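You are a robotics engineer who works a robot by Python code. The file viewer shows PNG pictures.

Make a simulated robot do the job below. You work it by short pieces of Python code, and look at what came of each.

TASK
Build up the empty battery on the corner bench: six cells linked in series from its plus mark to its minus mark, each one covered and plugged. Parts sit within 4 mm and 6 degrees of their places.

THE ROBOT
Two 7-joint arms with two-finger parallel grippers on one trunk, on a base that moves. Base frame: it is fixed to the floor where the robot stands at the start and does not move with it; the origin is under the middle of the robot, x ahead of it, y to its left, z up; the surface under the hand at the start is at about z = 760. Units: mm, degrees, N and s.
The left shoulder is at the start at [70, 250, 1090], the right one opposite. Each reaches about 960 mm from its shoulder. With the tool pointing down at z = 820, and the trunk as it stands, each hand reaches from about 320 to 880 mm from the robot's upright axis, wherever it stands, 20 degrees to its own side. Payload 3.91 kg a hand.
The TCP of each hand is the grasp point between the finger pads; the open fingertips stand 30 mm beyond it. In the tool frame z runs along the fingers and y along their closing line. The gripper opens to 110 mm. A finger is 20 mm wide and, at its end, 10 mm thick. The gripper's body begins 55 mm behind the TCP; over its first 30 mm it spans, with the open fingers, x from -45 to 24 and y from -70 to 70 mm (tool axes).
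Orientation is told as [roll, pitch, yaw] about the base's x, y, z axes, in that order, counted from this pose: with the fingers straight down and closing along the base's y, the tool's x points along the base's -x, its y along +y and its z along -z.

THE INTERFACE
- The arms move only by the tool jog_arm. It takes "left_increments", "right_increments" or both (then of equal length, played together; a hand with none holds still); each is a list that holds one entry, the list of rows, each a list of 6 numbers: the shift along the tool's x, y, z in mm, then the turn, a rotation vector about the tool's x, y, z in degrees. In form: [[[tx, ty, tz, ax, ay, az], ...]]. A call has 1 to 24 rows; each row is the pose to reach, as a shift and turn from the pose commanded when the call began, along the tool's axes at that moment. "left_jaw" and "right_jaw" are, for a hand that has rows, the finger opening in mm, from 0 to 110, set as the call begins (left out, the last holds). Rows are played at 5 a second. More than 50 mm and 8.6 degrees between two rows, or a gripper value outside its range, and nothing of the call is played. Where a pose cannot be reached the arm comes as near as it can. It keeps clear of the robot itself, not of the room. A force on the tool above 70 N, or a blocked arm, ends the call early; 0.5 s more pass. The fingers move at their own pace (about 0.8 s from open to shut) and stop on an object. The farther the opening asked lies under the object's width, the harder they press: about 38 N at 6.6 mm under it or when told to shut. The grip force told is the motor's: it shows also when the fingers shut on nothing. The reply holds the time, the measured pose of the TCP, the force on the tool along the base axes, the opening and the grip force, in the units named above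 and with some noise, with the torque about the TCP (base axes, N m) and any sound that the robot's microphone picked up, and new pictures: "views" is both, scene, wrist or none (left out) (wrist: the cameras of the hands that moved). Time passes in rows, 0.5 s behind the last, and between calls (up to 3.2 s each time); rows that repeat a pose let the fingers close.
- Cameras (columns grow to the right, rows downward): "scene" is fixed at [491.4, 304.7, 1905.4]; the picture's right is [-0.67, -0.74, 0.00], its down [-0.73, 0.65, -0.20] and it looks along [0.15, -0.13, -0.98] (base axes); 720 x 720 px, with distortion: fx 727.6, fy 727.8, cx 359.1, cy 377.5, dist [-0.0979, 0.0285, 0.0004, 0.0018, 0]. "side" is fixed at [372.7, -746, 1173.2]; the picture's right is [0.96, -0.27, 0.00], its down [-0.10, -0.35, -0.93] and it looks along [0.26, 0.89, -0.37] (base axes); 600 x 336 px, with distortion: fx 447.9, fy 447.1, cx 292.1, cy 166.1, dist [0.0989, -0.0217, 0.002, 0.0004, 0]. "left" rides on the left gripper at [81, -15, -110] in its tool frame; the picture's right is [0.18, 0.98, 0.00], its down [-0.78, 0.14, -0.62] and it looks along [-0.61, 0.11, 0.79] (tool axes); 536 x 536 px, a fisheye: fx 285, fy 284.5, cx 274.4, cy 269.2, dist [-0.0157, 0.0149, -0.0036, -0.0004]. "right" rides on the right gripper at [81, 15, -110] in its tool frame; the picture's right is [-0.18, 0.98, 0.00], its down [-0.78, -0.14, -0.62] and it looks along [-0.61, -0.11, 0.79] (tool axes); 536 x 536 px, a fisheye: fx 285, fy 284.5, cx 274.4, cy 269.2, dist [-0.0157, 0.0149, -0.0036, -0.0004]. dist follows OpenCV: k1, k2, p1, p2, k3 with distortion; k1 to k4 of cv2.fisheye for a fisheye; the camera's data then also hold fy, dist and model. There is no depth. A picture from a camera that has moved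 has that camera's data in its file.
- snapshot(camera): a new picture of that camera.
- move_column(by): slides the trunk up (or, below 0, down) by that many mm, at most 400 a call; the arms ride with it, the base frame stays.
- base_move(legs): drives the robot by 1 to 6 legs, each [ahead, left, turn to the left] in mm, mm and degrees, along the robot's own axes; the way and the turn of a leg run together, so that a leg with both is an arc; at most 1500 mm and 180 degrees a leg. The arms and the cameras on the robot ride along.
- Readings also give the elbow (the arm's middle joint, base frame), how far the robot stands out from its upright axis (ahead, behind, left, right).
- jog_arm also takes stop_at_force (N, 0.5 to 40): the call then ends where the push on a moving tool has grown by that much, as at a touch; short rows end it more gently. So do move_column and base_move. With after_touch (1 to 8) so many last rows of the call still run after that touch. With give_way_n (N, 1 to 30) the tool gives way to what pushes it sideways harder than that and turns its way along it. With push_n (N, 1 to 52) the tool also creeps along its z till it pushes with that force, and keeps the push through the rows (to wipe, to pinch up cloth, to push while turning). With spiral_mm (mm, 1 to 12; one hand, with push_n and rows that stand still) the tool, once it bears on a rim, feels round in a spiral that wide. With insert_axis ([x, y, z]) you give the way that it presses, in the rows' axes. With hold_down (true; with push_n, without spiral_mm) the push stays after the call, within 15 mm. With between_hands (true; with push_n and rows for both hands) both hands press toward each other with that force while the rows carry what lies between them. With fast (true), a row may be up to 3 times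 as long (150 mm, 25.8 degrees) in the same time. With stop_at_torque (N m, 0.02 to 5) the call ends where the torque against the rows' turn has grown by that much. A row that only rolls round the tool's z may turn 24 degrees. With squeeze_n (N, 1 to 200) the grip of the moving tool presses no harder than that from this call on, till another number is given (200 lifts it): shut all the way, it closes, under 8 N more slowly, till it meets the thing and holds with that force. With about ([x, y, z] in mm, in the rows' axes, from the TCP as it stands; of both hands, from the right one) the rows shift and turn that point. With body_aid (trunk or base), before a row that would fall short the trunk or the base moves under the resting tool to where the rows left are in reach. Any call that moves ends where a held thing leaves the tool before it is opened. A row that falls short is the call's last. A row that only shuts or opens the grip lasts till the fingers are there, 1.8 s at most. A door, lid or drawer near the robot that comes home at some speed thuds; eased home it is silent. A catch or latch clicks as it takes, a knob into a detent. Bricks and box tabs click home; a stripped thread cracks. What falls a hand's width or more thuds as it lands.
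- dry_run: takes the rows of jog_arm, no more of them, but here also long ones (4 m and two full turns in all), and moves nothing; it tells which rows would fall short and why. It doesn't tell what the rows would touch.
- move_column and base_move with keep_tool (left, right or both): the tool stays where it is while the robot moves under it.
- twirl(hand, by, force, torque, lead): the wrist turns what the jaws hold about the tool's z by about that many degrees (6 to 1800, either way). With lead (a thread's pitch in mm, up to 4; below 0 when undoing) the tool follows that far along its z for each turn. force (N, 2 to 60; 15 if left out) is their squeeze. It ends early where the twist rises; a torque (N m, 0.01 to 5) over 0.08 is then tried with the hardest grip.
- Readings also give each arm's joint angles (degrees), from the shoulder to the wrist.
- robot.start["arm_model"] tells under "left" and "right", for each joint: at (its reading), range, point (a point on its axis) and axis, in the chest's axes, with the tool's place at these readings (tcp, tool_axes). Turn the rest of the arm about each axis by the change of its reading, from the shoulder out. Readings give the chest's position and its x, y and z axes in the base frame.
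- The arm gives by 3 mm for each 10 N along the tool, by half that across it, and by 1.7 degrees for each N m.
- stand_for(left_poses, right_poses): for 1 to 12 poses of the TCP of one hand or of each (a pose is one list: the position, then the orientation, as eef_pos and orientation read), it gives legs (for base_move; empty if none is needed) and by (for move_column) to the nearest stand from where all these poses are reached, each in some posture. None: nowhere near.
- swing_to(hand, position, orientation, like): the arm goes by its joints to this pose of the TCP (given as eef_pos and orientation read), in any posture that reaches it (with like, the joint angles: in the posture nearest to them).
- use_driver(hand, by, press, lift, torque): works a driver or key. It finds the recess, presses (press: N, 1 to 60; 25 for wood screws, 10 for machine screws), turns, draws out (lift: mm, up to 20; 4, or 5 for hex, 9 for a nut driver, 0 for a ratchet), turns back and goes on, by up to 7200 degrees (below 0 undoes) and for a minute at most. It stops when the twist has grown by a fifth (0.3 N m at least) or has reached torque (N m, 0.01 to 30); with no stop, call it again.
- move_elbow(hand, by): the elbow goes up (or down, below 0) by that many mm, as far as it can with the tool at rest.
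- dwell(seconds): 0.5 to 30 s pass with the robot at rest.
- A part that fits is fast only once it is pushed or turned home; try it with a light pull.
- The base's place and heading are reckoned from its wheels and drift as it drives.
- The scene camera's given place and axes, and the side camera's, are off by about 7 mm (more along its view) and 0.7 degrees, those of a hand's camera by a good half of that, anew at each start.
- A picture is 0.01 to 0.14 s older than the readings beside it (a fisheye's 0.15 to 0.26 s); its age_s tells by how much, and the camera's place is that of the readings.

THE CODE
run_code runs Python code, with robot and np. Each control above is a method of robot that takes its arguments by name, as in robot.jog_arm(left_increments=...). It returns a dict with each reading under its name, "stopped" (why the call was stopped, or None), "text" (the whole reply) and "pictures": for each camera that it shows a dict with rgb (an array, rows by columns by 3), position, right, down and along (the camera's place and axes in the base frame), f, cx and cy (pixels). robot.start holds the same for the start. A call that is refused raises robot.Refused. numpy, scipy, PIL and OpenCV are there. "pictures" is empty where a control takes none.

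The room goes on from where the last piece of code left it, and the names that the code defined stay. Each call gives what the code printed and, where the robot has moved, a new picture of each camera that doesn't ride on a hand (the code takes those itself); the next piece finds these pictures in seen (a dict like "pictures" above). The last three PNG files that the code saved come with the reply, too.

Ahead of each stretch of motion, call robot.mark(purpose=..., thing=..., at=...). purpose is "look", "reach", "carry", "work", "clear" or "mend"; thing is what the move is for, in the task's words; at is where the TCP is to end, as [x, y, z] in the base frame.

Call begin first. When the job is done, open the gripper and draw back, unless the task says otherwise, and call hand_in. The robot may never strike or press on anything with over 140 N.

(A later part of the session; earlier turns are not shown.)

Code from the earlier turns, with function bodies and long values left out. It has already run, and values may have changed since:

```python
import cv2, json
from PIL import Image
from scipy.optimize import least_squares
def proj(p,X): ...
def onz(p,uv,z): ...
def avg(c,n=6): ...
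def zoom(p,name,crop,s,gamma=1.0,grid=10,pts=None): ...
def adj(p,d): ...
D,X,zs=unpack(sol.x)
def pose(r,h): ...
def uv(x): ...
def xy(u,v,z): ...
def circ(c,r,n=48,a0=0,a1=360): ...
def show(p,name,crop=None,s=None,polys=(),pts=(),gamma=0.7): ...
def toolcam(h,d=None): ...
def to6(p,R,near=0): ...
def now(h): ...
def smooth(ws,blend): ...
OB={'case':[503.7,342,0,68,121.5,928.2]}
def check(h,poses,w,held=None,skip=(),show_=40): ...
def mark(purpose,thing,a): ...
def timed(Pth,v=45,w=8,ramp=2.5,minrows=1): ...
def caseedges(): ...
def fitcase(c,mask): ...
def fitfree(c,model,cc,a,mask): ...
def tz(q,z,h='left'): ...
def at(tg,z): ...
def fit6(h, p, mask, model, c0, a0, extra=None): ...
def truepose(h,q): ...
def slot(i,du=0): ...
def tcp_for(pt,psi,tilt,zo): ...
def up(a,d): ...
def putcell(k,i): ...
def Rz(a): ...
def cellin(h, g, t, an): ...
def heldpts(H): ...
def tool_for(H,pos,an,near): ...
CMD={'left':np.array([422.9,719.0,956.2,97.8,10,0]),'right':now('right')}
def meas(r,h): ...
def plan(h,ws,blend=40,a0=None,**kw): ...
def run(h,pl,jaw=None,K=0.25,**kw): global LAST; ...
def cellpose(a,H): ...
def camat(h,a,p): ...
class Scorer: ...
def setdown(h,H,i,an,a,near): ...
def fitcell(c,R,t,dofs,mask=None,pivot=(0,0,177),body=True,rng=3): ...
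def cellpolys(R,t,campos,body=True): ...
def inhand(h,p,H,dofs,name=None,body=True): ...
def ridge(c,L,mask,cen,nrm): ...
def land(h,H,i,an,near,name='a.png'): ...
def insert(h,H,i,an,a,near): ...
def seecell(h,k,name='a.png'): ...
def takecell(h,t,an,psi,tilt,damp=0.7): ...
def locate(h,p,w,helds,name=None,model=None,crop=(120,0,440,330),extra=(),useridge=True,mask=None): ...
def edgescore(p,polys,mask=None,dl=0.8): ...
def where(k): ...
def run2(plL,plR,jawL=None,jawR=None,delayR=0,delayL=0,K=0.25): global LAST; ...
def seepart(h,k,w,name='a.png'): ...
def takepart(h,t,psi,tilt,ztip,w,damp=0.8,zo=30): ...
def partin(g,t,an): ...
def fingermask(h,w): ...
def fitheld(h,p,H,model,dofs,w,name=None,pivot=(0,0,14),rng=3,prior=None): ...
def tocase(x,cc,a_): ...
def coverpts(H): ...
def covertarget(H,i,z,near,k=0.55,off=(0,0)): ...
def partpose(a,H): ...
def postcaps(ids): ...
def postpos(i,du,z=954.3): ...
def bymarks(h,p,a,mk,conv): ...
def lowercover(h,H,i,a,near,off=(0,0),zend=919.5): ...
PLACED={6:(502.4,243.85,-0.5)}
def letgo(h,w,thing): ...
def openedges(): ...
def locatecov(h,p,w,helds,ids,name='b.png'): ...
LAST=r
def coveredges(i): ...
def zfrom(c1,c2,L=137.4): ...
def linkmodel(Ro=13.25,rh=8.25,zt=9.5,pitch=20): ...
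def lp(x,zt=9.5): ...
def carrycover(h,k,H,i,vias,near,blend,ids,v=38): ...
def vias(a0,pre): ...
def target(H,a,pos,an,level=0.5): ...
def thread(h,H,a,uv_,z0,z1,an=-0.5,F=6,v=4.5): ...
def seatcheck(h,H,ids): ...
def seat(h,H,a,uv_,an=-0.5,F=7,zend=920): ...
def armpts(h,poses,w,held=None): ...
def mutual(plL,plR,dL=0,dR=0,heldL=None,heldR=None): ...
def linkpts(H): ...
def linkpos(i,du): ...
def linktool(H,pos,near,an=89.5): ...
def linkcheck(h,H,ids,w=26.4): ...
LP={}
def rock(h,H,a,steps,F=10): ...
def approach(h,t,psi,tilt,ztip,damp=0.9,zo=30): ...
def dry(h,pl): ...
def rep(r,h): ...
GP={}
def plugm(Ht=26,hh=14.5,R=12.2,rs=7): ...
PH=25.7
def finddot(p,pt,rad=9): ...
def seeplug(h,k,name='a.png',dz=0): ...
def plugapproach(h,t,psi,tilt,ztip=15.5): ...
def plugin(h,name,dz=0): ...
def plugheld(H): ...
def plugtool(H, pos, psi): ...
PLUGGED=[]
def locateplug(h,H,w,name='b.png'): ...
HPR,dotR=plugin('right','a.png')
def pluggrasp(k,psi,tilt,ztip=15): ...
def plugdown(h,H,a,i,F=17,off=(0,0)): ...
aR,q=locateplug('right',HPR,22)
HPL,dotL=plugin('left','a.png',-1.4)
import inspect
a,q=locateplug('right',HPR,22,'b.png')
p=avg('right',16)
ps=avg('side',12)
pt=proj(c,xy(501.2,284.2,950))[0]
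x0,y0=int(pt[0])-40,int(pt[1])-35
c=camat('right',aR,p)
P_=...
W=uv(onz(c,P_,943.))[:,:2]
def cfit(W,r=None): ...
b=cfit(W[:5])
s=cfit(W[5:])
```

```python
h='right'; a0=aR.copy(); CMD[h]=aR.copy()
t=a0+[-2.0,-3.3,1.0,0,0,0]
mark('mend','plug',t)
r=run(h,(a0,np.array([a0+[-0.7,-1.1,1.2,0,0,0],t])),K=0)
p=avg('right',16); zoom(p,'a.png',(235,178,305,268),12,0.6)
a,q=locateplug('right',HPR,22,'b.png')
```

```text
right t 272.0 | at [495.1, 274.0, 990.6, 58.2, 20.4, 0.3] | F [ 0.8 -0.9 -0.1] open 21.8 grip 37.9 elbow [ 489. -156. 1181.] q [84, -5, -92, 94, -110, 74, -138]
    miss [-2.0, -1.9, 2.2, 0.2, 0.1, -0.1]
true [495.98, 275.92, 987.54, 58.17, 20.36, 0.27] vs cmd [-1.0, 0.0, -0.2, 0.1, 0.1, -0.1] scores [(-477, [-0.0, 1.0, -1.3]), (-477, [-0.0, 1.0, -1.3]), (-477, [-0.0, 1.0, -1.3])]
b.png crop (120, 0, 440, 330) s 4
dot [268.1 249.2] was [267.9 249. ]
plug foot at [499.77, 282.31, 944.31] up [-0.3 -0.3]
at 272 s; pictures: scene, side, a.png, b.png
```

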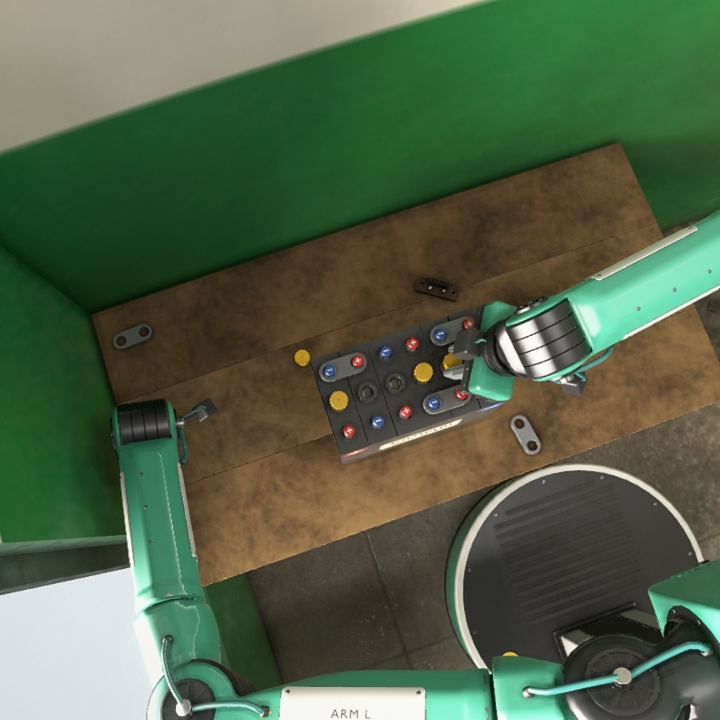

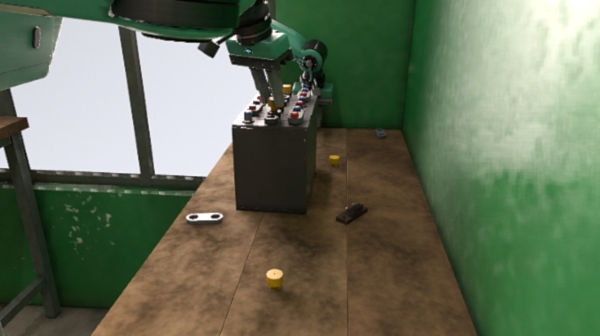

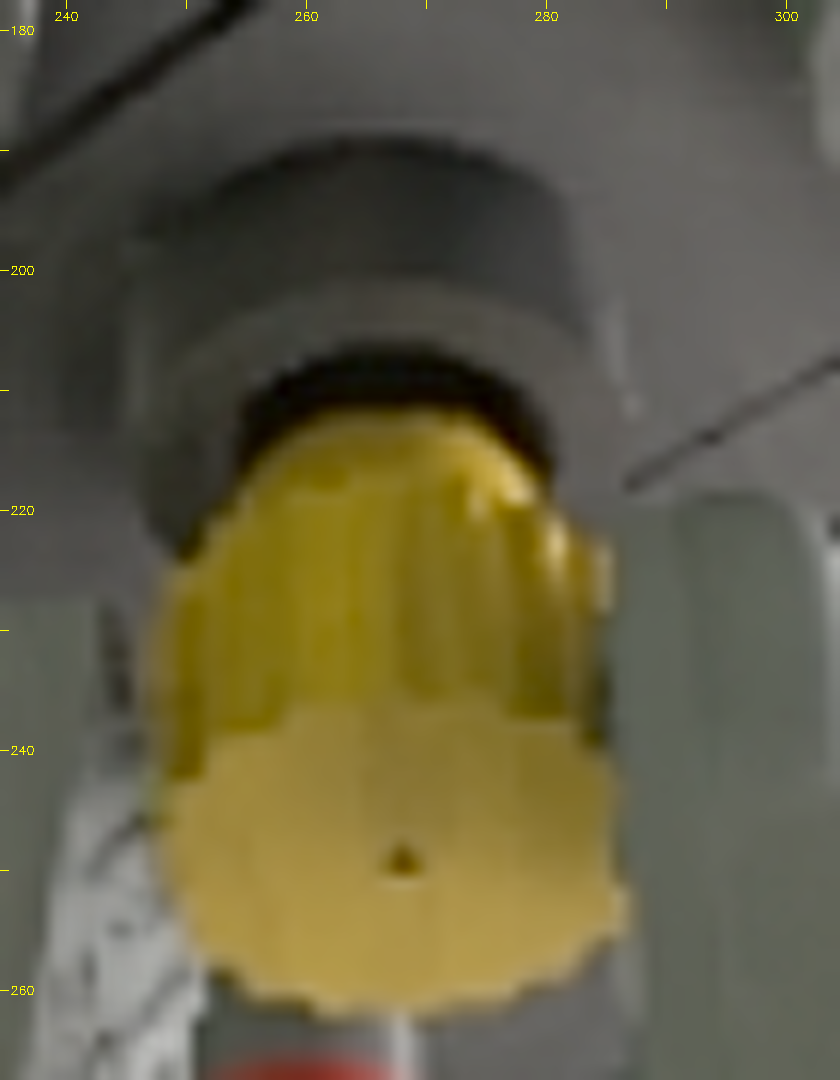

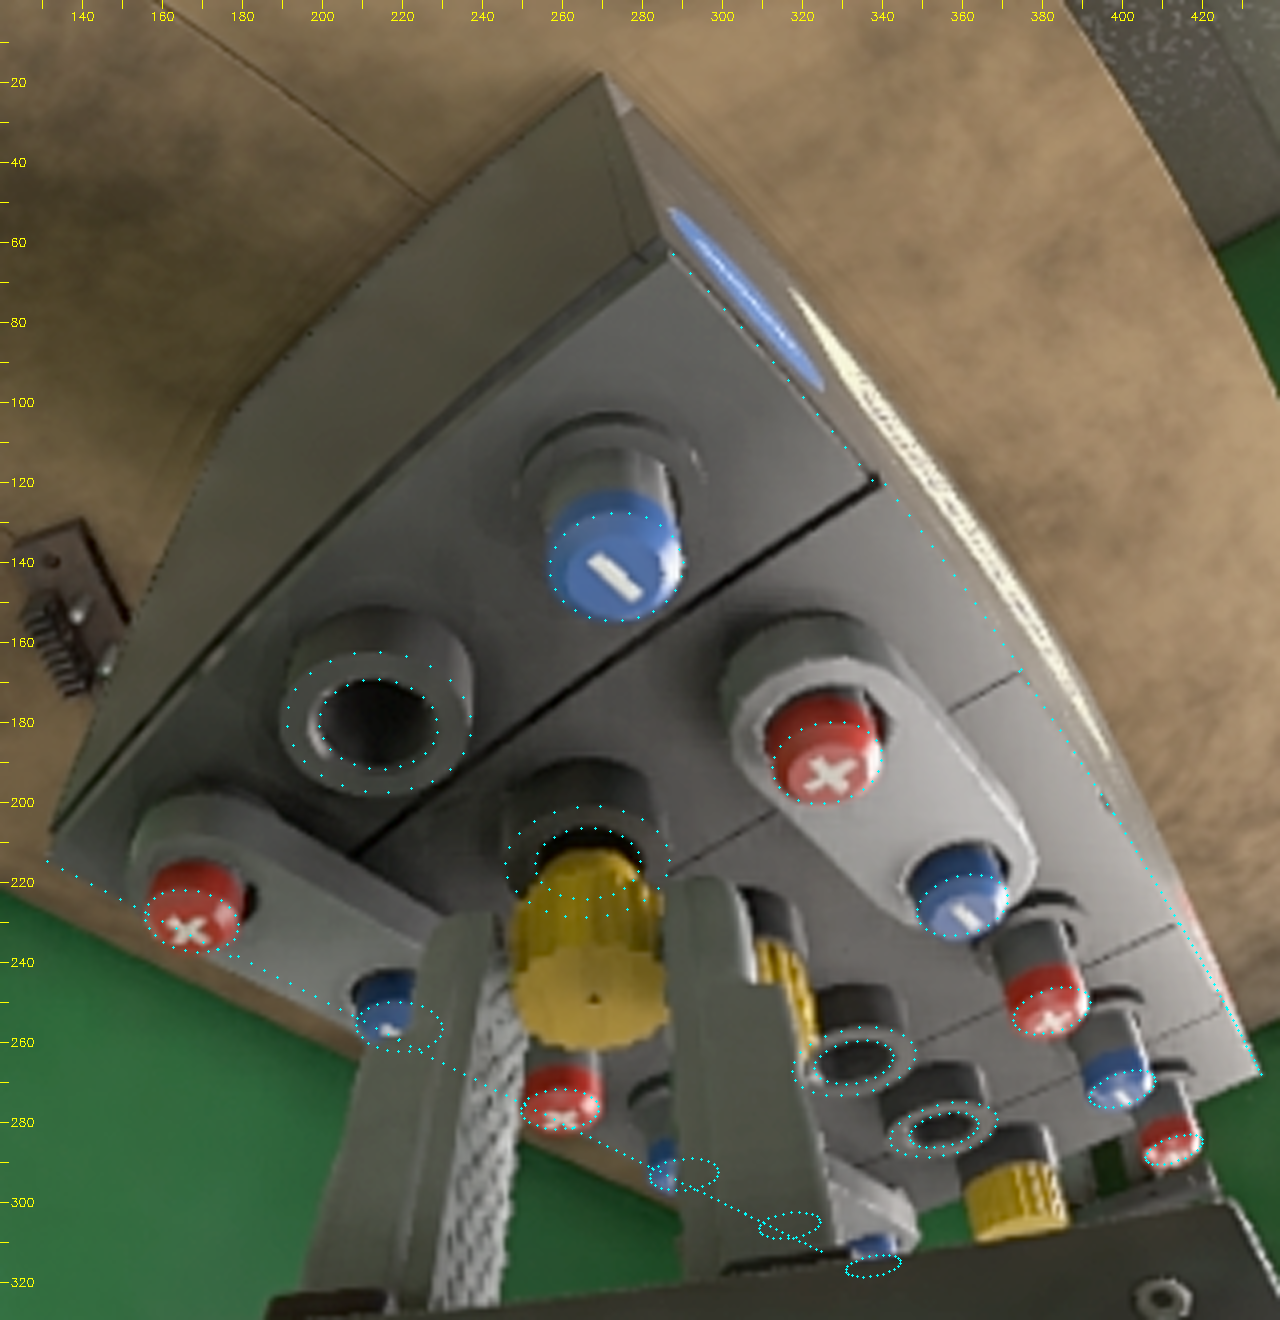

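```python
h='right'; d=-3.3*np.array([np.cos(np.radians(58)),np.sin(np.radians(58))])
print(d)
mark('work','plug',a+[0,0,-11.5,0,0,0])
r=plugdown(h,HPR,a,5,F=17,off=tuple(d))
a,q=locateplug('right',HPR,22,'b.png')
```

```text
[-1.7 -2.8]
right t 274.2 | at [494.8, 273.3, 979.5, 58.1, 20.6, 0.2] | F [1.6 1.8 2.1] open 21.9 grip 38.0 elbow [ 490. -154. 1174.] q [83, -4, -93, 94, -111, 72, -137]
    ['heard: snap', "stopped in row 7 (right hand): the force on the tool changed by as much as was asked; the commanded pose now lies on the row's line, as far along as the tool got"]
    miss [-0.9, -1.9, 12.3, -0.2, 0.3, -0.0]
true [495.88, 274.4, 976.29, 57.9, 20.64, 0.23] vs cmd [0.2, -0.6, -1.2, -0.3, 0.3, -0.0] scores [(-425, [0.7, 0.3, -2.2]), (-425, [0.7, 0.3, -2.2]), (-425, [0.7, 0.4, -2.2])]
b.png crop (120, 0, 440, 330) s 4
dot [268.1 249.9] was [267.9 249. ]
plug foot at [499.79, 280.96, 933.1] up [-0.4 -0.5]
at 274 s; pictures: scene, side, b.png
```

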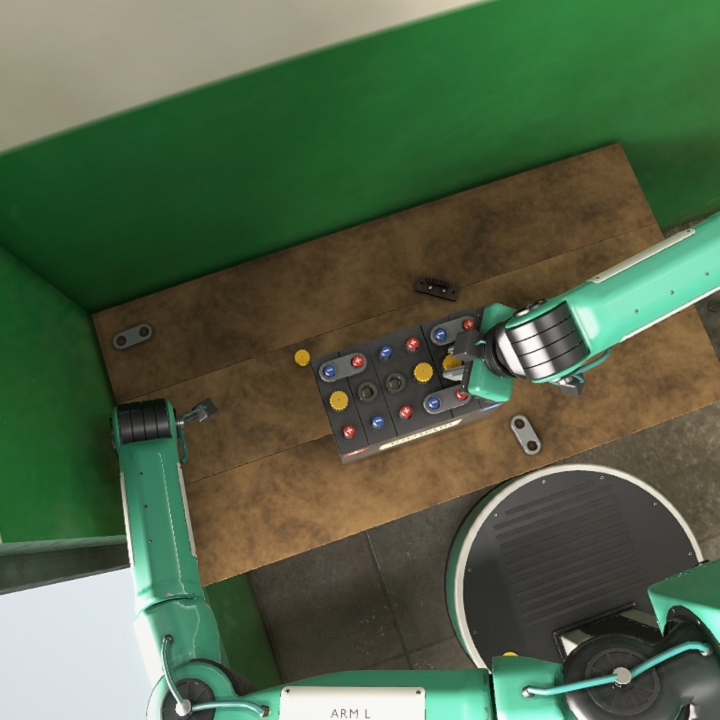

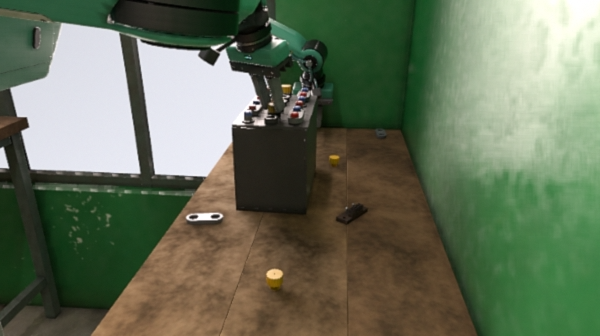

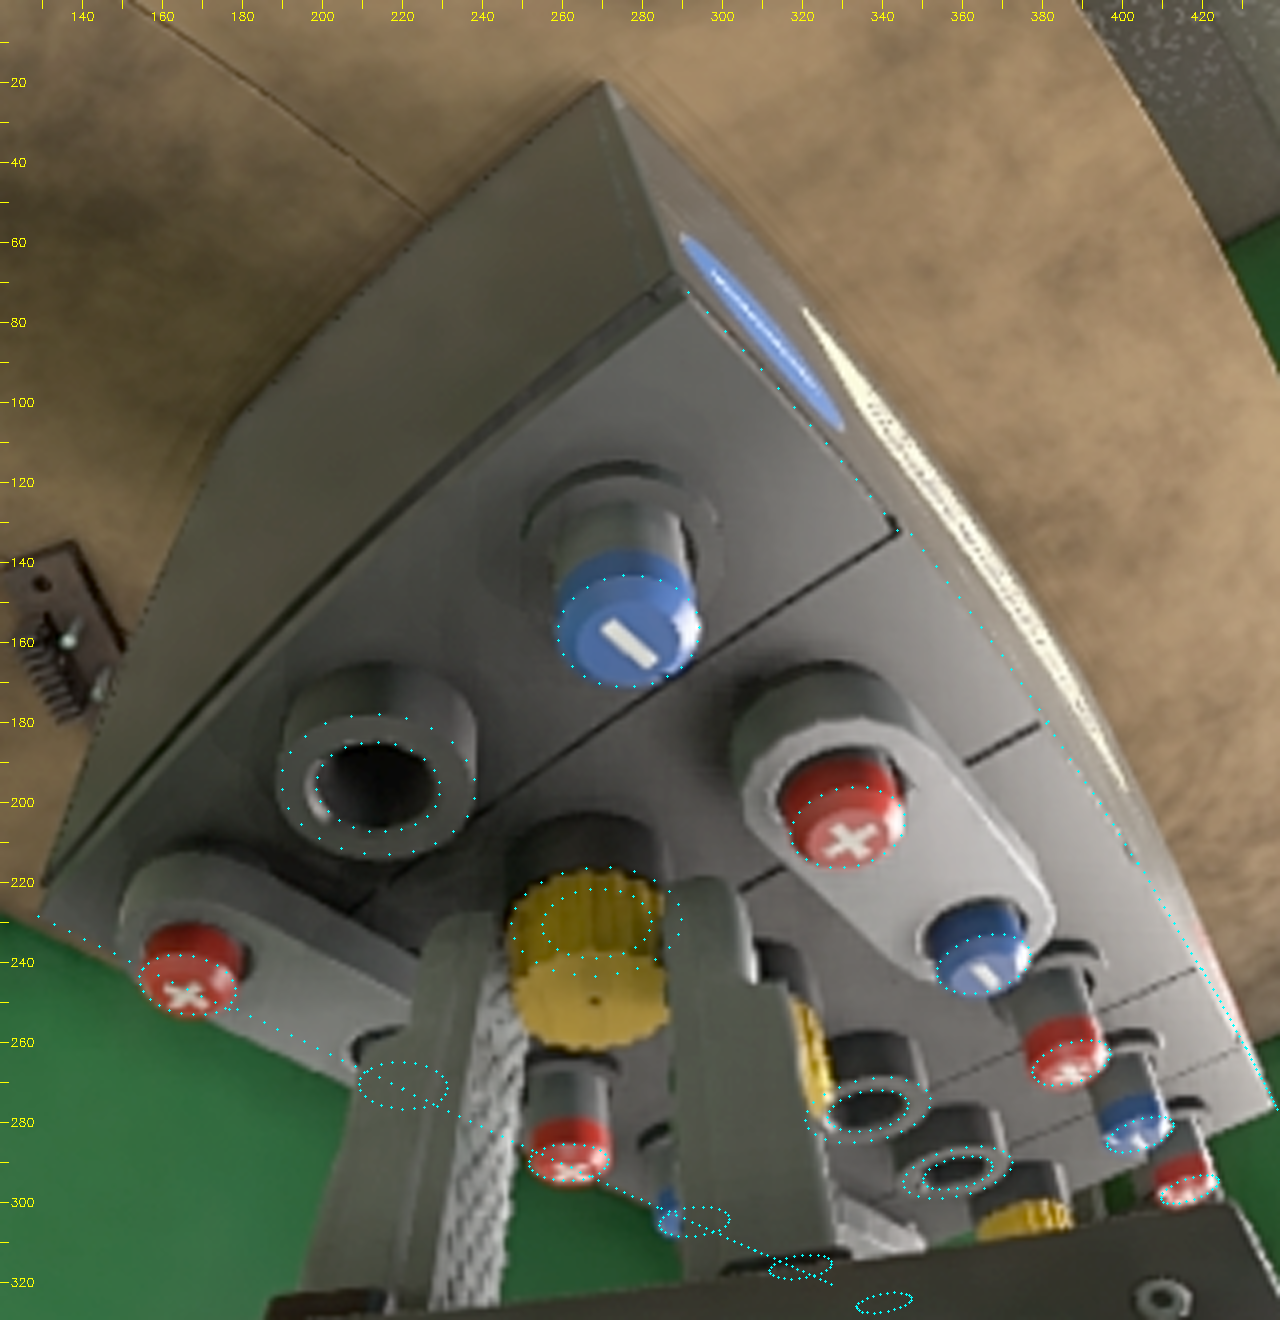

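```python
PLUGGED.append(5); aR=a.copy()
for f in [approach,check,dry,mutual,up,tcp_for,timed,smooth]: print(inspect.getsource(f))
for k,v in OB.items(): print(k,np.round(v,1))
print(GP,LP,PLACED)
```

```text
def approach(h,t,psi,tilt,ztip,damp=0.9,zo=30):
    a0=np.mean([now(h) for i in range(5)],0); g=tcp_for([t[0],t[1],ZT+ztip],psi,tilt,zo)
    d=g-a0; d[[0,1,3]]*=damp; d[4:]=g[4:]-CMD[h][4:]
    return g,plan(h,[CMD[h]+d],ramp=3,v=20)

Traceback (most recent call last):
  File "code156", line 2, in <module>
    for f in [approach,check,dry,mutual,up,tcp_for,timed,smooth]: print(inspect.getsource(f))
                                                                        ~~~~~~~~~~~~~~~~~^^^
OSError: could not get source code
at 274 s; pictures: none, as the robot has not moved
```

```python
OB['pl5']=np.array([501.2,283.6,0,12,12,958.5]); PLACED[5]=(501.2,283.6,-0.5)
CMD['right']=aR.copy()
gR=pluggrasp('G1',58,0,15); print('gR',gR)
preR=up(gR,42)
plR=plan('right',[up(aR,38),np.r_[515,150,1012,58,10,0],np.r_[gR[0],gR[1]+10,930,58,0,0],preR],blend=[22,90,70],a0=aR)
plR=(plR[0],np.r_[aR[None],plR[1]])
print(len(plR[1])); check('right',plR[1],33,skip=('pl5',)); dry('right',plR)
aL=CMD['left'].copy(); print(aL, now('left'), meas(LAST,'left'))
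off=-0.5*np.array([0,1.])
tL=plugtool(HPL,[502.3+off[0],403.5+off[1],950],90); print('tL',tL)
plL=plan('left',[up(aL,60),np.r_[530,660,1010,90,15,0],up(tL,32),tL],blend=[30,110,26],ramp=3.5)
print(len(plL[1])); check('left',plL[1],23,held=plugheld(HPL)); dry('left',plL)
mutual(plL,plR,0,0,plugheld(HPL),None)
```

```text
gR [546.3  -5.3 805.4  58.    0.    0. ]
14
right 14 rows; ik err 0.0 q end [  77.   24. -102.  100. -105.   76. -160.] j4 93..104 j6 max 82 j7 -160..-138 elbow [ 456. -351. 1135.]
  near: {'fing/Cp': -8, 'fing/lk45': 2, 'fing/Ap': 6, 'fing/lk56': 7, 'fing/pl4': 9, 'fing/Bp': 11, 'fing/case': 12}
dry: every row is in reach
[541.7 742.2 801.6  90.   15.    0. ] [540.5 742.3 802.6  90.   15.    0.1] [541.5 742.1 802.7  89.9  15.    0. ]
tL [501.9 398.5 993.6  90.   15.    0.1]
16
Traceback (most recent call last):
  File "code158", line 12, in <module>
    print(len(plL[1])); check('left',plL[1],23,held=plugheld(HPL)); dry('left',plL)
                        ~~~~~^^^^^^^^^^^^^^^^^^^^^^^^^^^^^^^^^^^^^
  File "code16", line 32, in boxd
    c,s=np.cos(np.radians(o[2])),np.sin(np.radians(o[2])); d=Pn[:,:2]-o[:2]
                                                             ~~~~~~~~^~~~~~
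ValueError: operands could not be broadcast together with shapes (1,2,3) (2,)
at 274 s; pictures: scene, side
```

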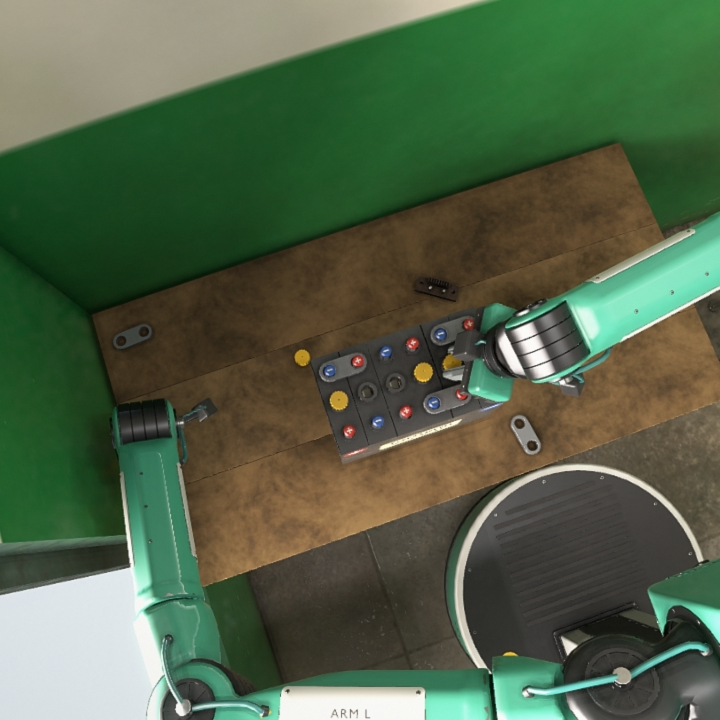

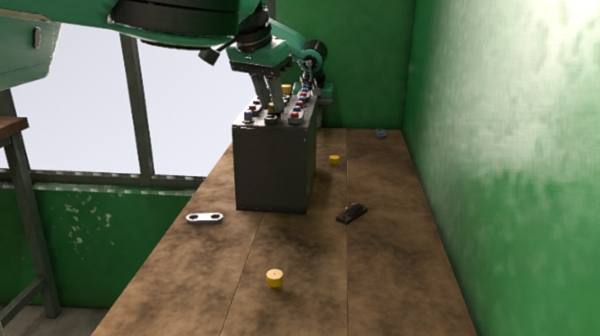

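```python
gR=pluggrasp('G1',50,0,15); preR=up(gR,42)
plR=plan('right',[up(aR,38),np.r_[515,150,1012,55,10,0],np.r_[gR[0],gR[1]+10,930,50,0,0],preR],blend=[22,90,70],a0=aR)
plR=(plR[0],np.r_[aR[None],plR[1]])
check('right',plR[1],33,skip=('pl5','Cp')); dry('right',plR)
check('left',plL[1],23,held=plugheld(HPL)[0]); dry('left',plL)
mutual(plL,plR,0,0,plugheld(HPL)[0],None)
print(plL[1].round(0)); print(plR[1].round(0))
```

```text
right 14 rows; ik err 0.0 q end [  76.   25. -101.  100. -106.   76. -152.] j4 93..104 j6 max 82 j7 -152..-138 elbow [ 455. -352. 1132.]
  near: {'fing/lk45': 2, 'fing/Ap': 6, 'fing/lk56': 7, 'fing/pl4': 9, 'fing/Bp': 11, 'fing/case': 12}
dry: every row is in reach
left 16 rows; ik err 0.0 q end [  65.   63.  -67.  122. -108.  108.  -35.] j4 75..122 j6 max 110 j7 -83..-35 elbow [ 283.  646. 1144.]
  near: {'held/Fp': -5, 'held/table': 4, 'fing/Fp': 8, 'fing/table': 16, 'held/pl1': 16, 'held/case': 17, 'body/left': 18, 'fing/pl1': 18, 'fing/lk12': 19, 'elbow/left': 19, 'held/Ep': 20, 'held/Dp': 22, 'held/lk12': 23, 'fing/Dp': 24, 'fing/Ep': 26, 'fing/left': 29, 'fing/case': 30, 'held/left': 30, 'wrist/left': 33}
dry: every row is in reach
between arms [295, 295, 294, 291, 281, 289, 298, 303, 302, 294, 283, 264, 242, 223, 216, 215, 215]
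[[ 542.  742.  808.   90.   15.    0.]
 [ 542.  742.  826.   90.   15.    0.]
 [ 541.  739.  857.   90.   15.    0.]
 [ 539.  723.  895.   90.   15.    0.]
 [ 536.  702.  933.   90.   15.    0.]
 [ 533.  677.  968.   90.   15.    0.]
 [ 528.  642.  993.   90.   15.    0.]
 [ 524.  602. 1009.   90.   15.    0.]
 [ 519.  560. 1016.   90.   15.    0.]
 [ 515.  517. 1019.   90.   15.    0.]
 [ 510.  474. 1021.   90.   15.    0.]
 [ 506.  432. 1024.   90.   15.    0.]
 [ 502.  404. 1017.   90.   15.    0.]
 [ 502.  398. 1000.   90.   15.    0.]
 [ 502.  398.  994.   90.   15.    0.]
 [ 502.  398.  994.   90.   15.    0.]]
[[ 496.  274.  976.   58.   21.    0.]
 [ 496.  274.  985.   58.   21.    0.]
 [ 497.  269. 1008.   58.   20.    0.]
 [ 502.  232. 1014.   57.   17.    0.]
 [ 509.  191. 1012.   56.   14.    0.]
 [ 516.  151. 1003.   55.   10.    0.]
 [ 523.  112.  989.   54.    7.    0.]
 [ 531.   76.  970.   52.    5.    0.]
 [ 538.   41.  948.   51.    3.    0.]
 [ 544.   15.  917.   50.    1.    0.]
 [ 546.   -0.  880.   50.    0.    0.]
 [ 546.   -4.  856.   50.    0.    0.]
 [ 546.   -5.  848.   50.    0.    0.]
 [ 546.   -5.  847.   50.    0.    0.]]
at 274 s; pictures: scene, side
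```

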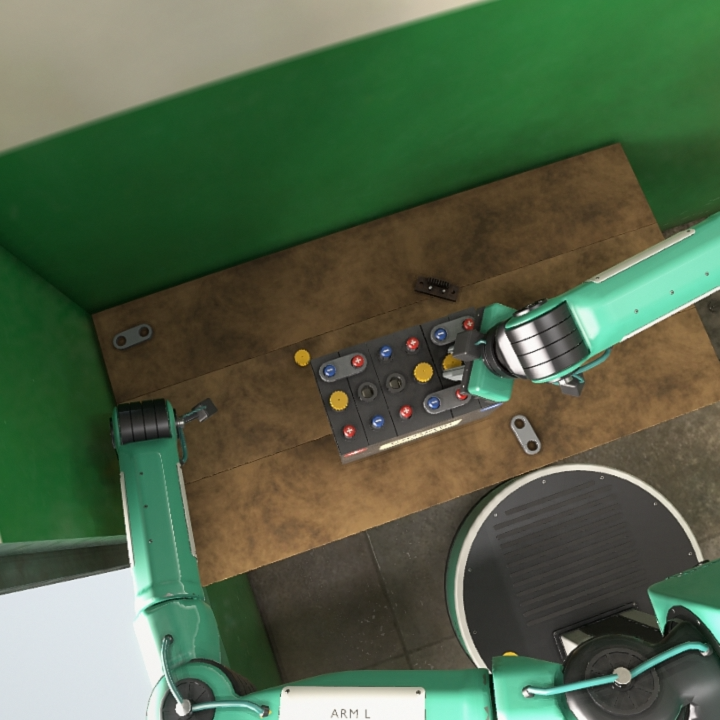

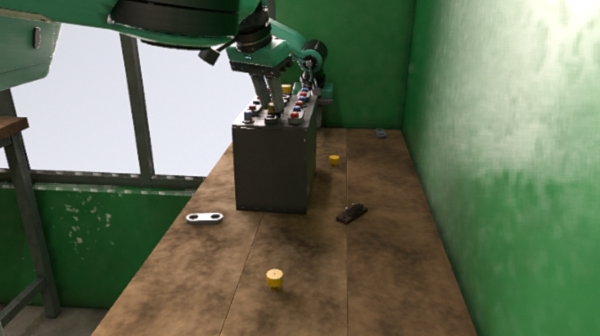

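```python
mark('carry','plug',tL)
r=run2(plL,plR,None,32)
aL,q=locateplug('left',HPL,22,'b.png')
p=avg('left',16); dot=proj(toolcam('left'),HPL[1]+HPL[0]@[0,0,PH])[0]; x0,y0=int(dot[0])-35,int(dot[1])-70; zoom(p,'c.png',(x0,y0,x0+70,y0+90),12,0.6)
tG=seeplug('right','G1','a.png',dz=-2.7)
```

```text
left t 277.8 | at [500.4, 400.9, 994.9, 89.9, 15.1, -0.0] | F [-0.   0.1 -0.6] open 22.2 grip 38.2 elbow [ 278.  647. 1159.] q [68, 65, -71, 123, -107, 106, -35]
    miss [-0.8, 2.6, 1.0, -0.1, -0.0, -0.1]
right t 277.8 | at [547.1, -8.3, 853.0, 50.4, -0.7, 0.1] | F [ 0.7 -1.2  0.1] open 31.9 grip 0.0 elbow [ 455. -356. 1136.] q [77, 25, -101, 101, -105, 77, -152]
    miss [-0.1, -2.5, 4.8, 0.4, -0.7, 0.1]
true [502.64, 400.8, 993.24, 89.83, 15.25, -0.03] vs cmd [1.0, 1.7, -0.6, -0.1, 0.2, -0.1] scores [(-383, [1.3, 0.7, -1.0]), (-383, [1.5, 0.8, -0.9]), (-383, [1.5, 0.8, -0.9])]
b.png crop (120, 0, 440, 330) s 4
dot [275.1 240.1] was [275.  240.8]
plug foot at [502.99, 405.52, 949.62] up [ 0.1 -0.2]
G1 at [546.23, -4.8, 783.4] map [546.3  -5.3] dot [274.  210.9] 45.6 now-cmd [0.9, -2.3, 4.4, 0.3, -0.5, 0.1]
a.png crop (233, 165, 313, 245) s 10
at 278 s; pictures: scene, side, b.png, c.png, a.png
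```

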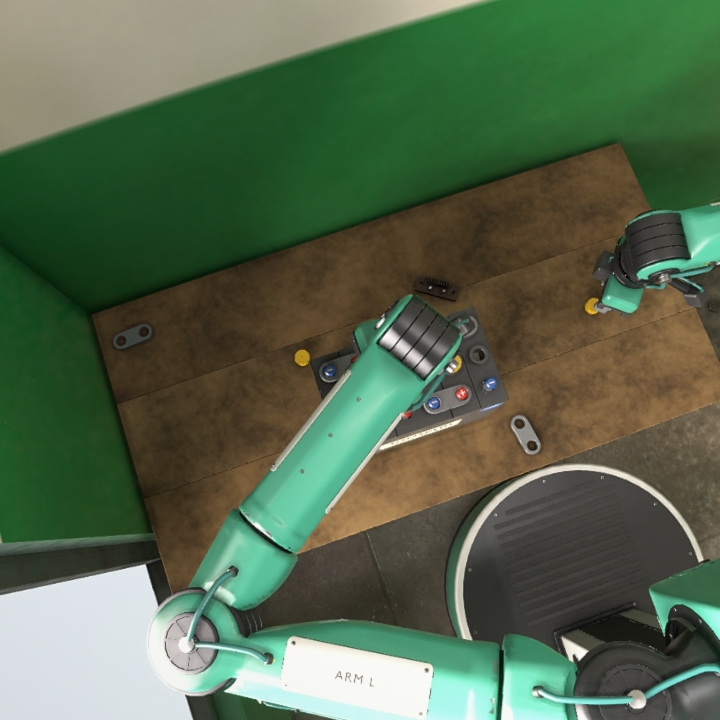

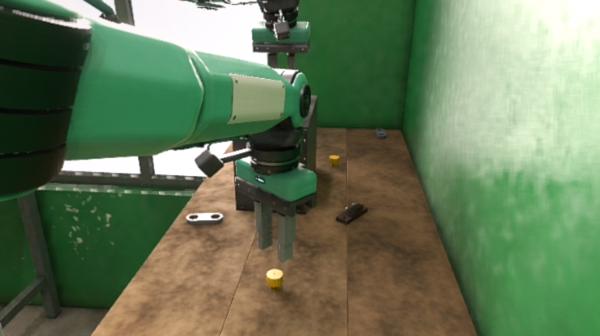

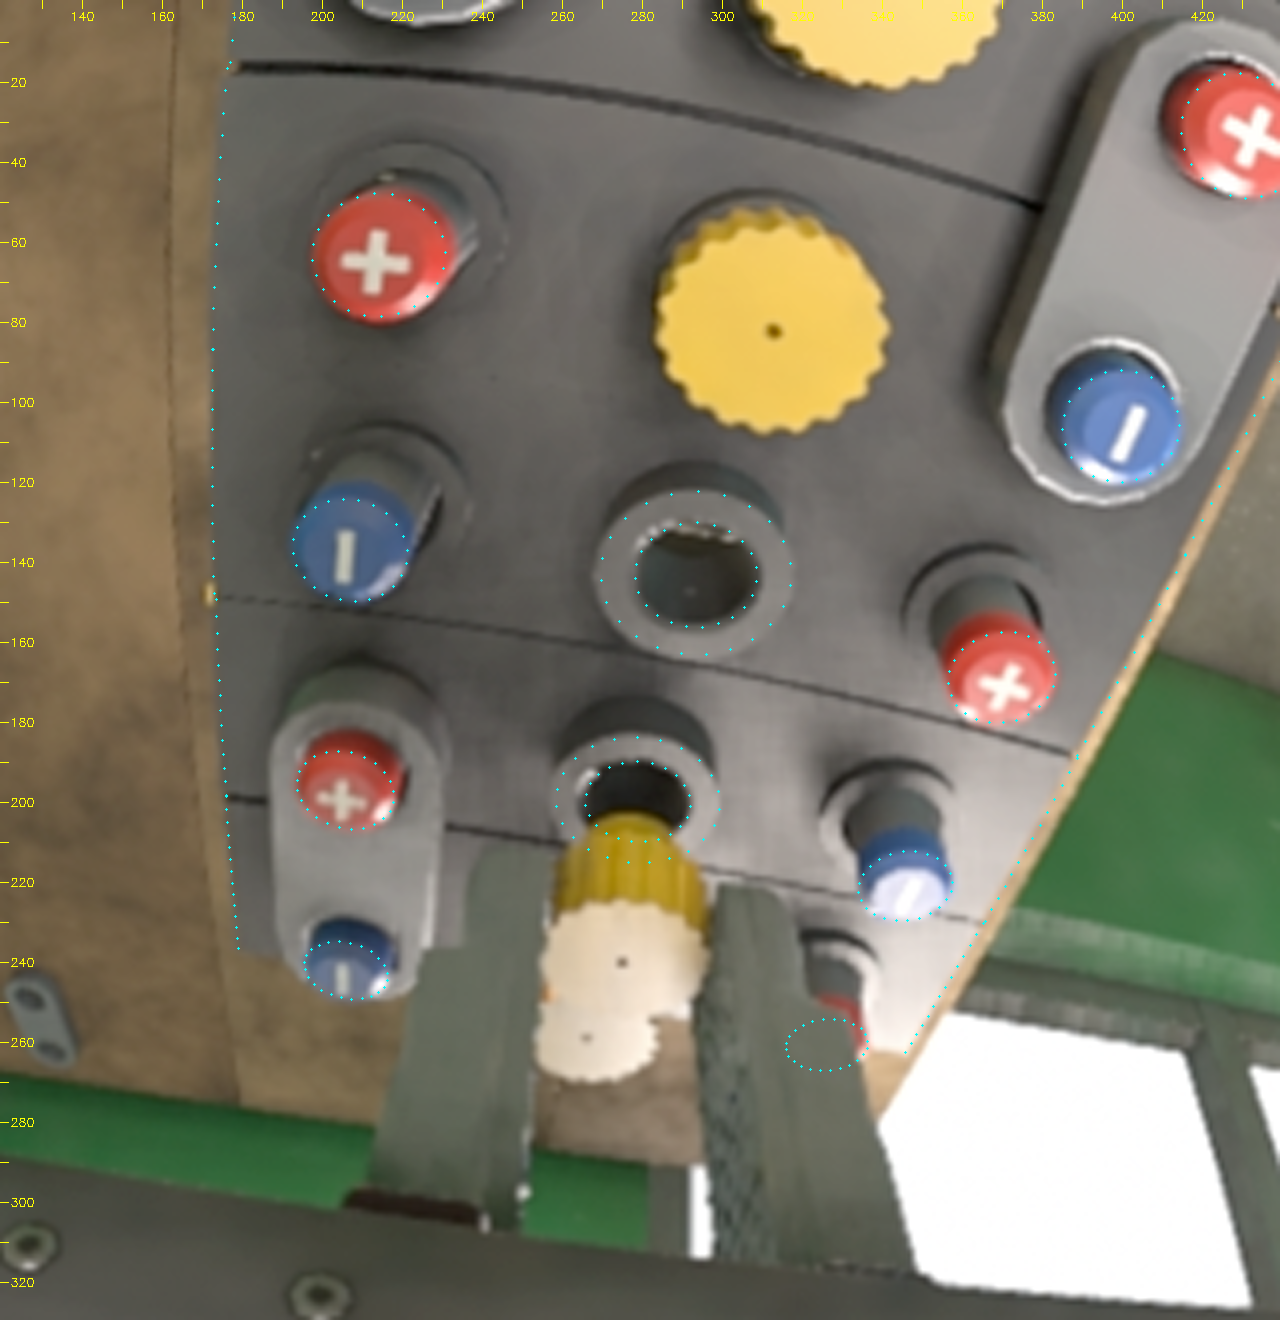

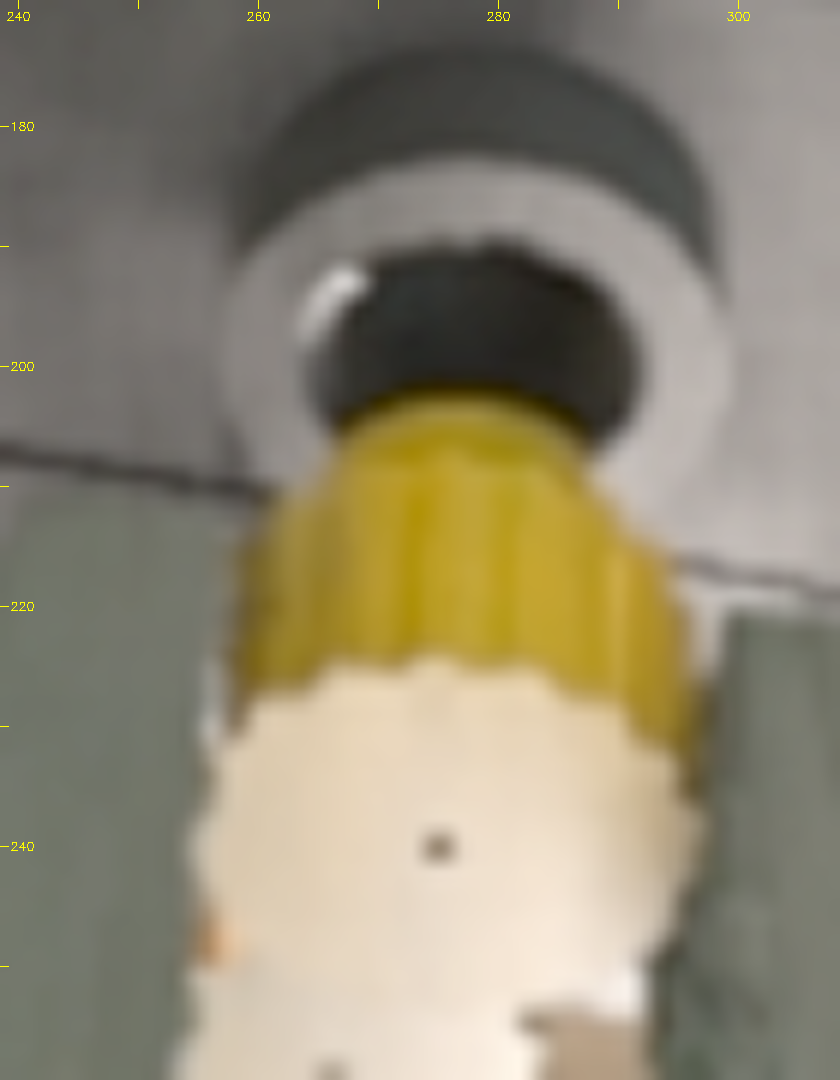

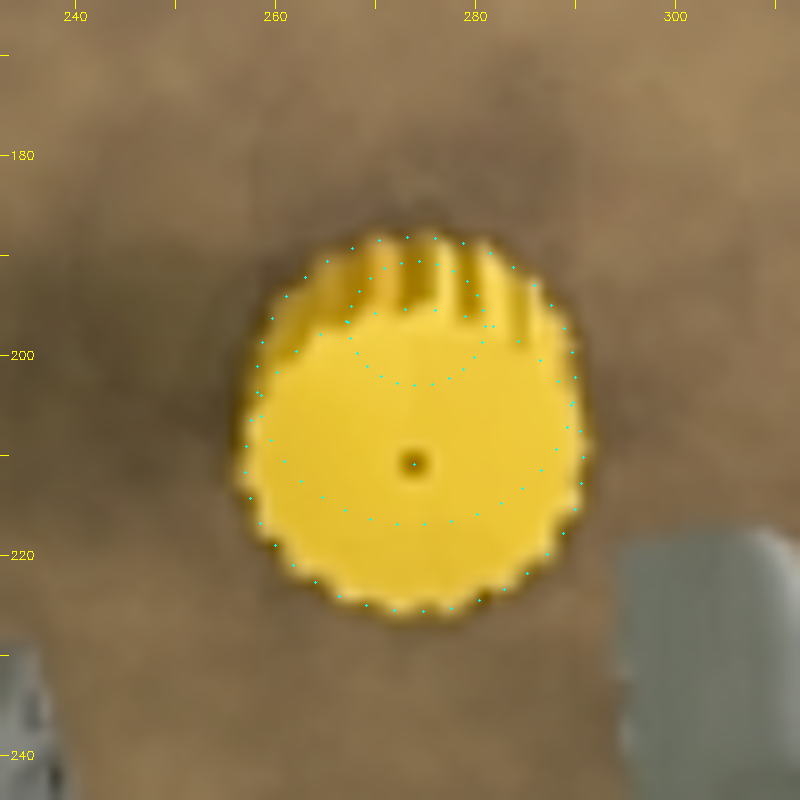

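```python
d1,_=finddot(q,np.array([266.1,259.]),3); d4,_=finddot(q,np.array([313,82.]),4); print(d1,d4)
for z in (954,955,956,957,958,959): print(z,uv(onz(q,np.array([d1,d4]),float(z)))[:,:2].round(1).tolist())
# head radius from seated plug 4, near edge and sides
def edge_r(c,dot,z,angs):
    img=c['rgb'].astype(float); from scipy.ndimage import map_coordinates
    cen=onz(c,dot[None],float(z))[0]; out=[]
    for an in angs:
        rr=np.arange(8,15,0.05); pts=cen+np.outer(rr,xy(np.cos(np.radians(an)),np.sin(np.radians(an)),0)-xy(0,0,0)); px=proj(c,pts)
        g=np.stack([map_coordinates(img[...,k],[px[:,1],px[:,0]],order=3) for k in range(3)],1)
        dg=np.linalg.norm(np.gradient(g,axis=0),axis=1); from scipy.ndimage import gaussian_filter1d as gf
        out.append(rr[np.argmax(gf(dg,4))])
    return np.array(out)
angs=np.arange(200,341,5)
print('seated 4',np.median(edge_r(q,d4,956.5,np.arange(0,360,5))), np.median(edge_r(q,d4,956.5,angs)),np.median(edge_r(q,d4,956.5,np.arange(20,160,5))))
dh,_=finddot(q,np.array([275,240.]),4)
for z in (973,974,975.3,977): print('held',z,np.median(edge_r(q,dh,z,angs)).round(2), uv(onz(q,dh[None],float(z)))[0].round(1))
print(edge_r(q,dh,975.3,angs).round(1)); print(edge_r(q,d4,956.5,np.arange(0,360,5)).round(1))
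```

```text
[266.1 259. ] [313.   82.1]
954 [[502.6, 448.1], [502.1, 324.8]]
955 [[502.7, 446.9], [502.2, 324.6]]
956 [[502.8, 445.7], [502.4, 324.3]]
957 [[502.9, 444.5], [502.5, 324.1]]
958 [[503.1, 443.2], [502.6, 323.8]]
959 [[503.2, 442.0], [502.8, 323.6]]
seated 4 11.950000000000056 11.950000000000056 11.900000000000055
held 973 11.65 [502.7 407.4 973. ]
held 974 11.5 [502.9 406.3 974. ]
held 975.3 11.4 [503.1 404.9 975.3]
held 977 11.2 [503.3 403.1 977. ]
[11.8 11.4 11.1 11.4 11.7 11.9 10.9 11.3 12.  11.3 10.9 11.3 11.7 11.4 11.1 11.1 11.7 11.5 10.9 11.1 11.6 11.5 11.  11.  11.8 11.4 10.9 12.6 11.8]
[12.2 11.6 11.6 12.2 12.3 11.7 11.7 12.2 12.2 11.6 11.6 12.2 12.2 11.6 11.7 12.2 12.2 11.5 11.6 12.2 12.2 11.6 11.7 12.4 12.1 11.5 11.7 12.3 12.1 11.5 11.6
 12.1 12.1 11.4 11.6 12.1 12.  11.4 11.5 12.1 12.  11.6 11.4 12.  12.1 12.  11.9 12.  12.3 12.5 12.8 12.2 12.7 11.2 11.4 13.1 11.8 11.3 11.3 11.9 12.  11.3
 11.3 12.  12.  11.4 11.3 12.  12.2 11.4 11.4 12.2]
at 278 s; pictures: none, as the robot has not moved
```

```python
from scipy.ndimage import map_coordinates, gaussian_filter1d as gf
p=avg('left',30); q=camat('left',aL,p)
def unwrap(c,dot,z,s=14,R=16):
    cen=onz(c,dot[None],float(z))[0]; g=np.arange(-R,R,1/s); uu,vv=np.meshgrid(g,g)
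    pts=cen+np.outer(-uu.ravel(),xy(1,0,0)-xy(0,0,0))+np.outer(vv.ravel(),xy(0,1,0)-xy(0,0,0)); px=proj(c,pts)
    img=c['rgb'].astype(float); o=np.stack([map_coordinates(img[...,k],[px[:,1],px[:,0]],order=3) for k in range(3)],1).reshape(len(g),len(g),3).clip(0,255).astype(np.uint8)
    o=np.ascontiguousarray(o)
    for an in np.arange(0,360,4): cv2.circle(o,(int(round((R+12*np.cos(np.radians(an)))*s)),int(round((R+12*np.sin(np.radians(an)))*s))),1,(0,0,255),-1)
    return o
dh,_=finddot(q,np.array([275,240.]),4)
im=np.concatenate([np.concatenate([unwrap(q,d4,957.8),unwrap(q,d1,957.8)],1),np.concatenate([unwrap(q,dh,975.3),unwrap(q,dh,972)],1)],0)
Image.fromarray(im).save('a.png')
```

```text
at 278 s; pictures: a.png
```

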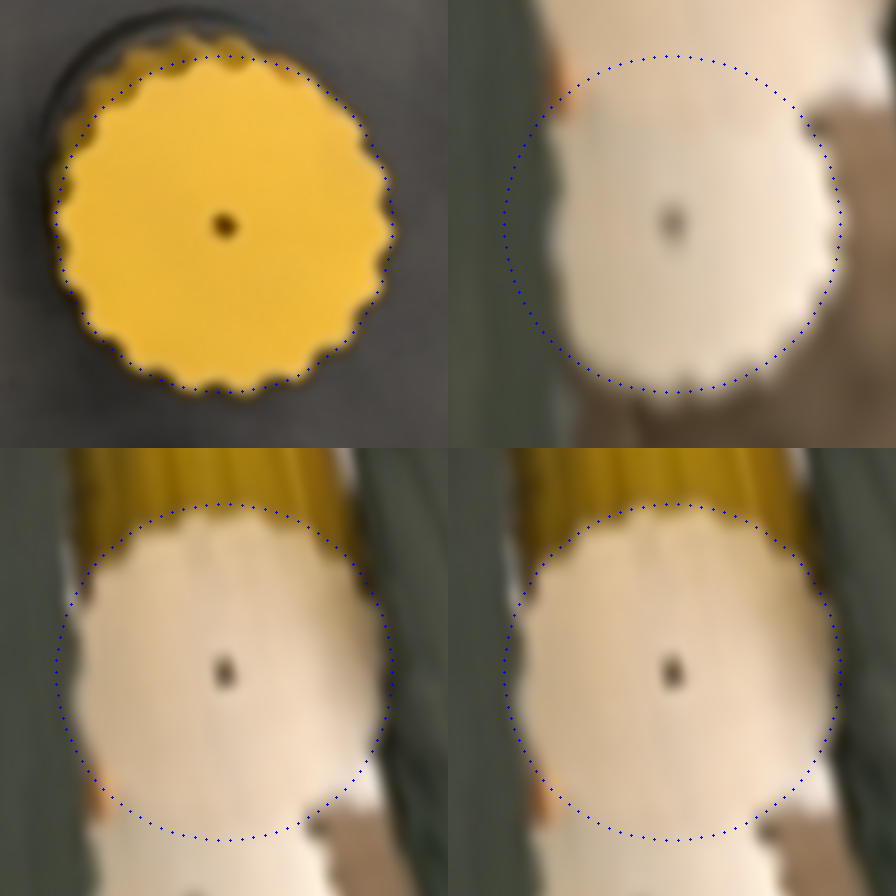

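```python
ims=[]
for z in (975.3,972.):
    cen=onz(q,dh[None],z)[0]; print(z,uv(cen).round(1))
    polys=[cen+circ(np.array([0,0,0.]),12.1,73),cen+circ(np.array([0,0,-14.5]),12.1,73),cen+circ(np.array([0,0,-25.2]),6.8,49)]
    show(q,'a.png',(245,185,305,260),11,polys,gamma=0.7); ims.append(np.array(Image.open('a.png')))
Image.fromarray(np.concatenate(ims,1)).save('a.png')
```

```text
975.3 [503.1 404.9 975.3]
a.png crop (245, 185, 305, 260) s 11
972.0 [502.6 408.4 972. ]
a.png crop (245, 185, 305, 260) s 11
at 278 s; pictures: a.png
```

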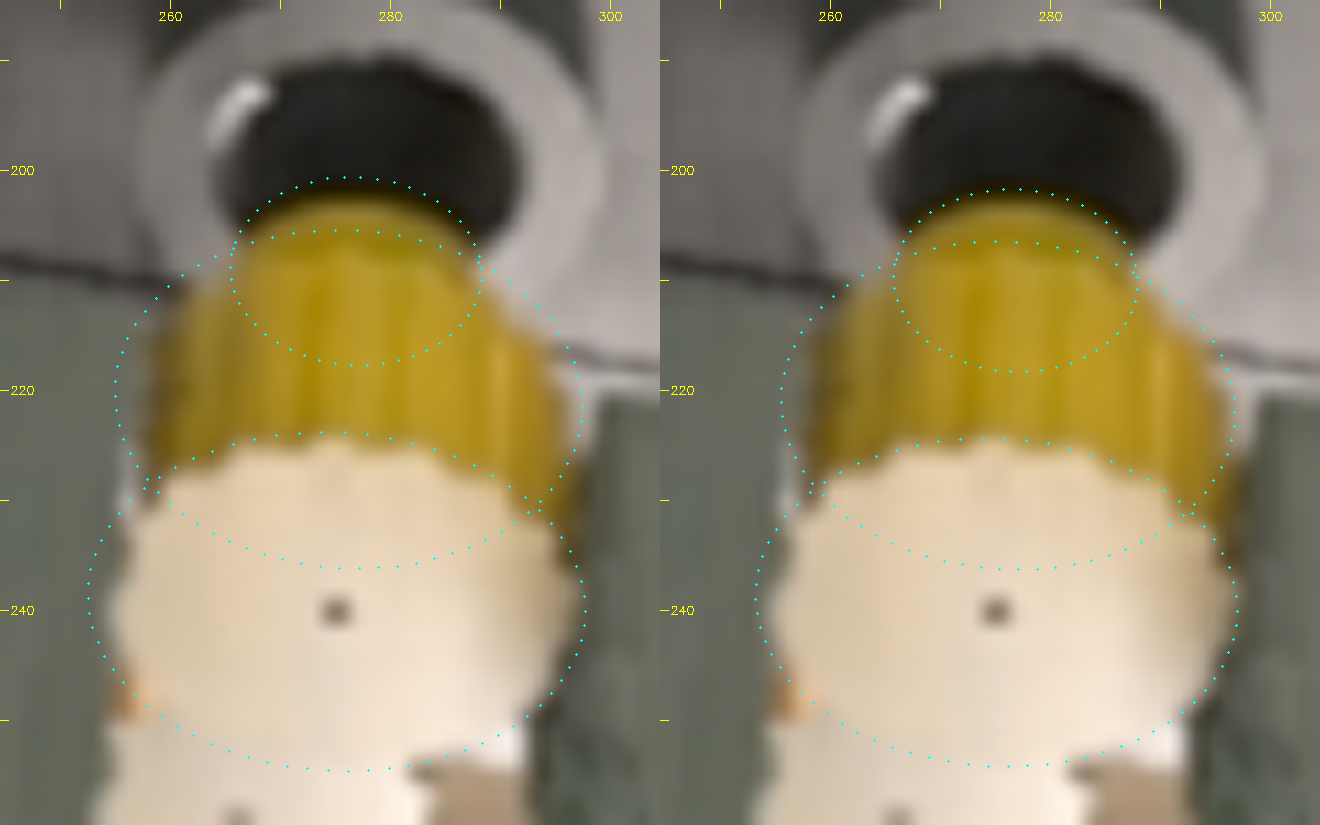

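```python
print(tG, now('right'), meas(LAST,'right'), CMD['right'])
g,pl=plugapproach('right',tG,50,0,15.0); print(g, pl[1][-1])
```

```text
[546.2  -4.8 783.4] [547.1  -8.3 853.   50.4  -0.7   0.1] [546.2  -7.8 852.2  50.4  -0.7   0.1] [546.2  -6.  848.6  50.1  -0.2   0. ]
[546.2  -4.8 805.4  50.    0.    0. ] [545.4  -2.8 801.   49.8   0.    0. ]
at 278 s; pictures: none, as the robot has not moved
```

```python
def rmean(c,dot,z,angs):
    e=edge_r(c,dot,z,angs); m=np.median(e); e=e[np.abs(e-m)<0.7]; return e.mean(),len(e)
print('ref',rmean(q,d4,957.8,np.arange(0,360,2)),rmean(q,d4,957.8,np.arange(200,341,2)))
pr=avg('right',20); aRn=now('right'); cr=camat('right',aRn,pr); dr,_=finddot(cr,np.array([274,211.]),4)
for z in (783.4,786,788,790): print(z,rmean(cr,dr,z,np.arange(0,360,2)),rmean(cr,dr,z,np.arange(180,281,2)),rmean(cr,dr,z,np.arange(0,101,2)),uv(onz(cr,dr[None],float(z)))[0].round(1))
```

```text
ref (np.float64(11.699415204678415), 171) (np.float64(11.640322580645213), 62)
783.4 (np.float64(11.758571428571482), 140) (np.float64(12.041666666666723), 24) (np.float64(11.600980392156913), 51) [546.2  -4.8 783.4]
786 (np.float64(11.598226950354661), 141) (np.float64(11.904000000000055), 25) (np.float64(11.441176470588283), 51) [545.3  -5.6 786. ]
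788 (np.float64(11.461428571428621), 140) (np.float64(11.770000000000055), 25) (np.float64(11.307843137254947), 51) [544.5  -6.2 788. ]
790 (np.float64(11.337857142857189), 140) (np.float64(11.68809523809529), 21) (np.float64(11.179411764705927), 51) [543.8  -6.8 790. ]
at 278 s; pictures: none, as the robot has not moved
```

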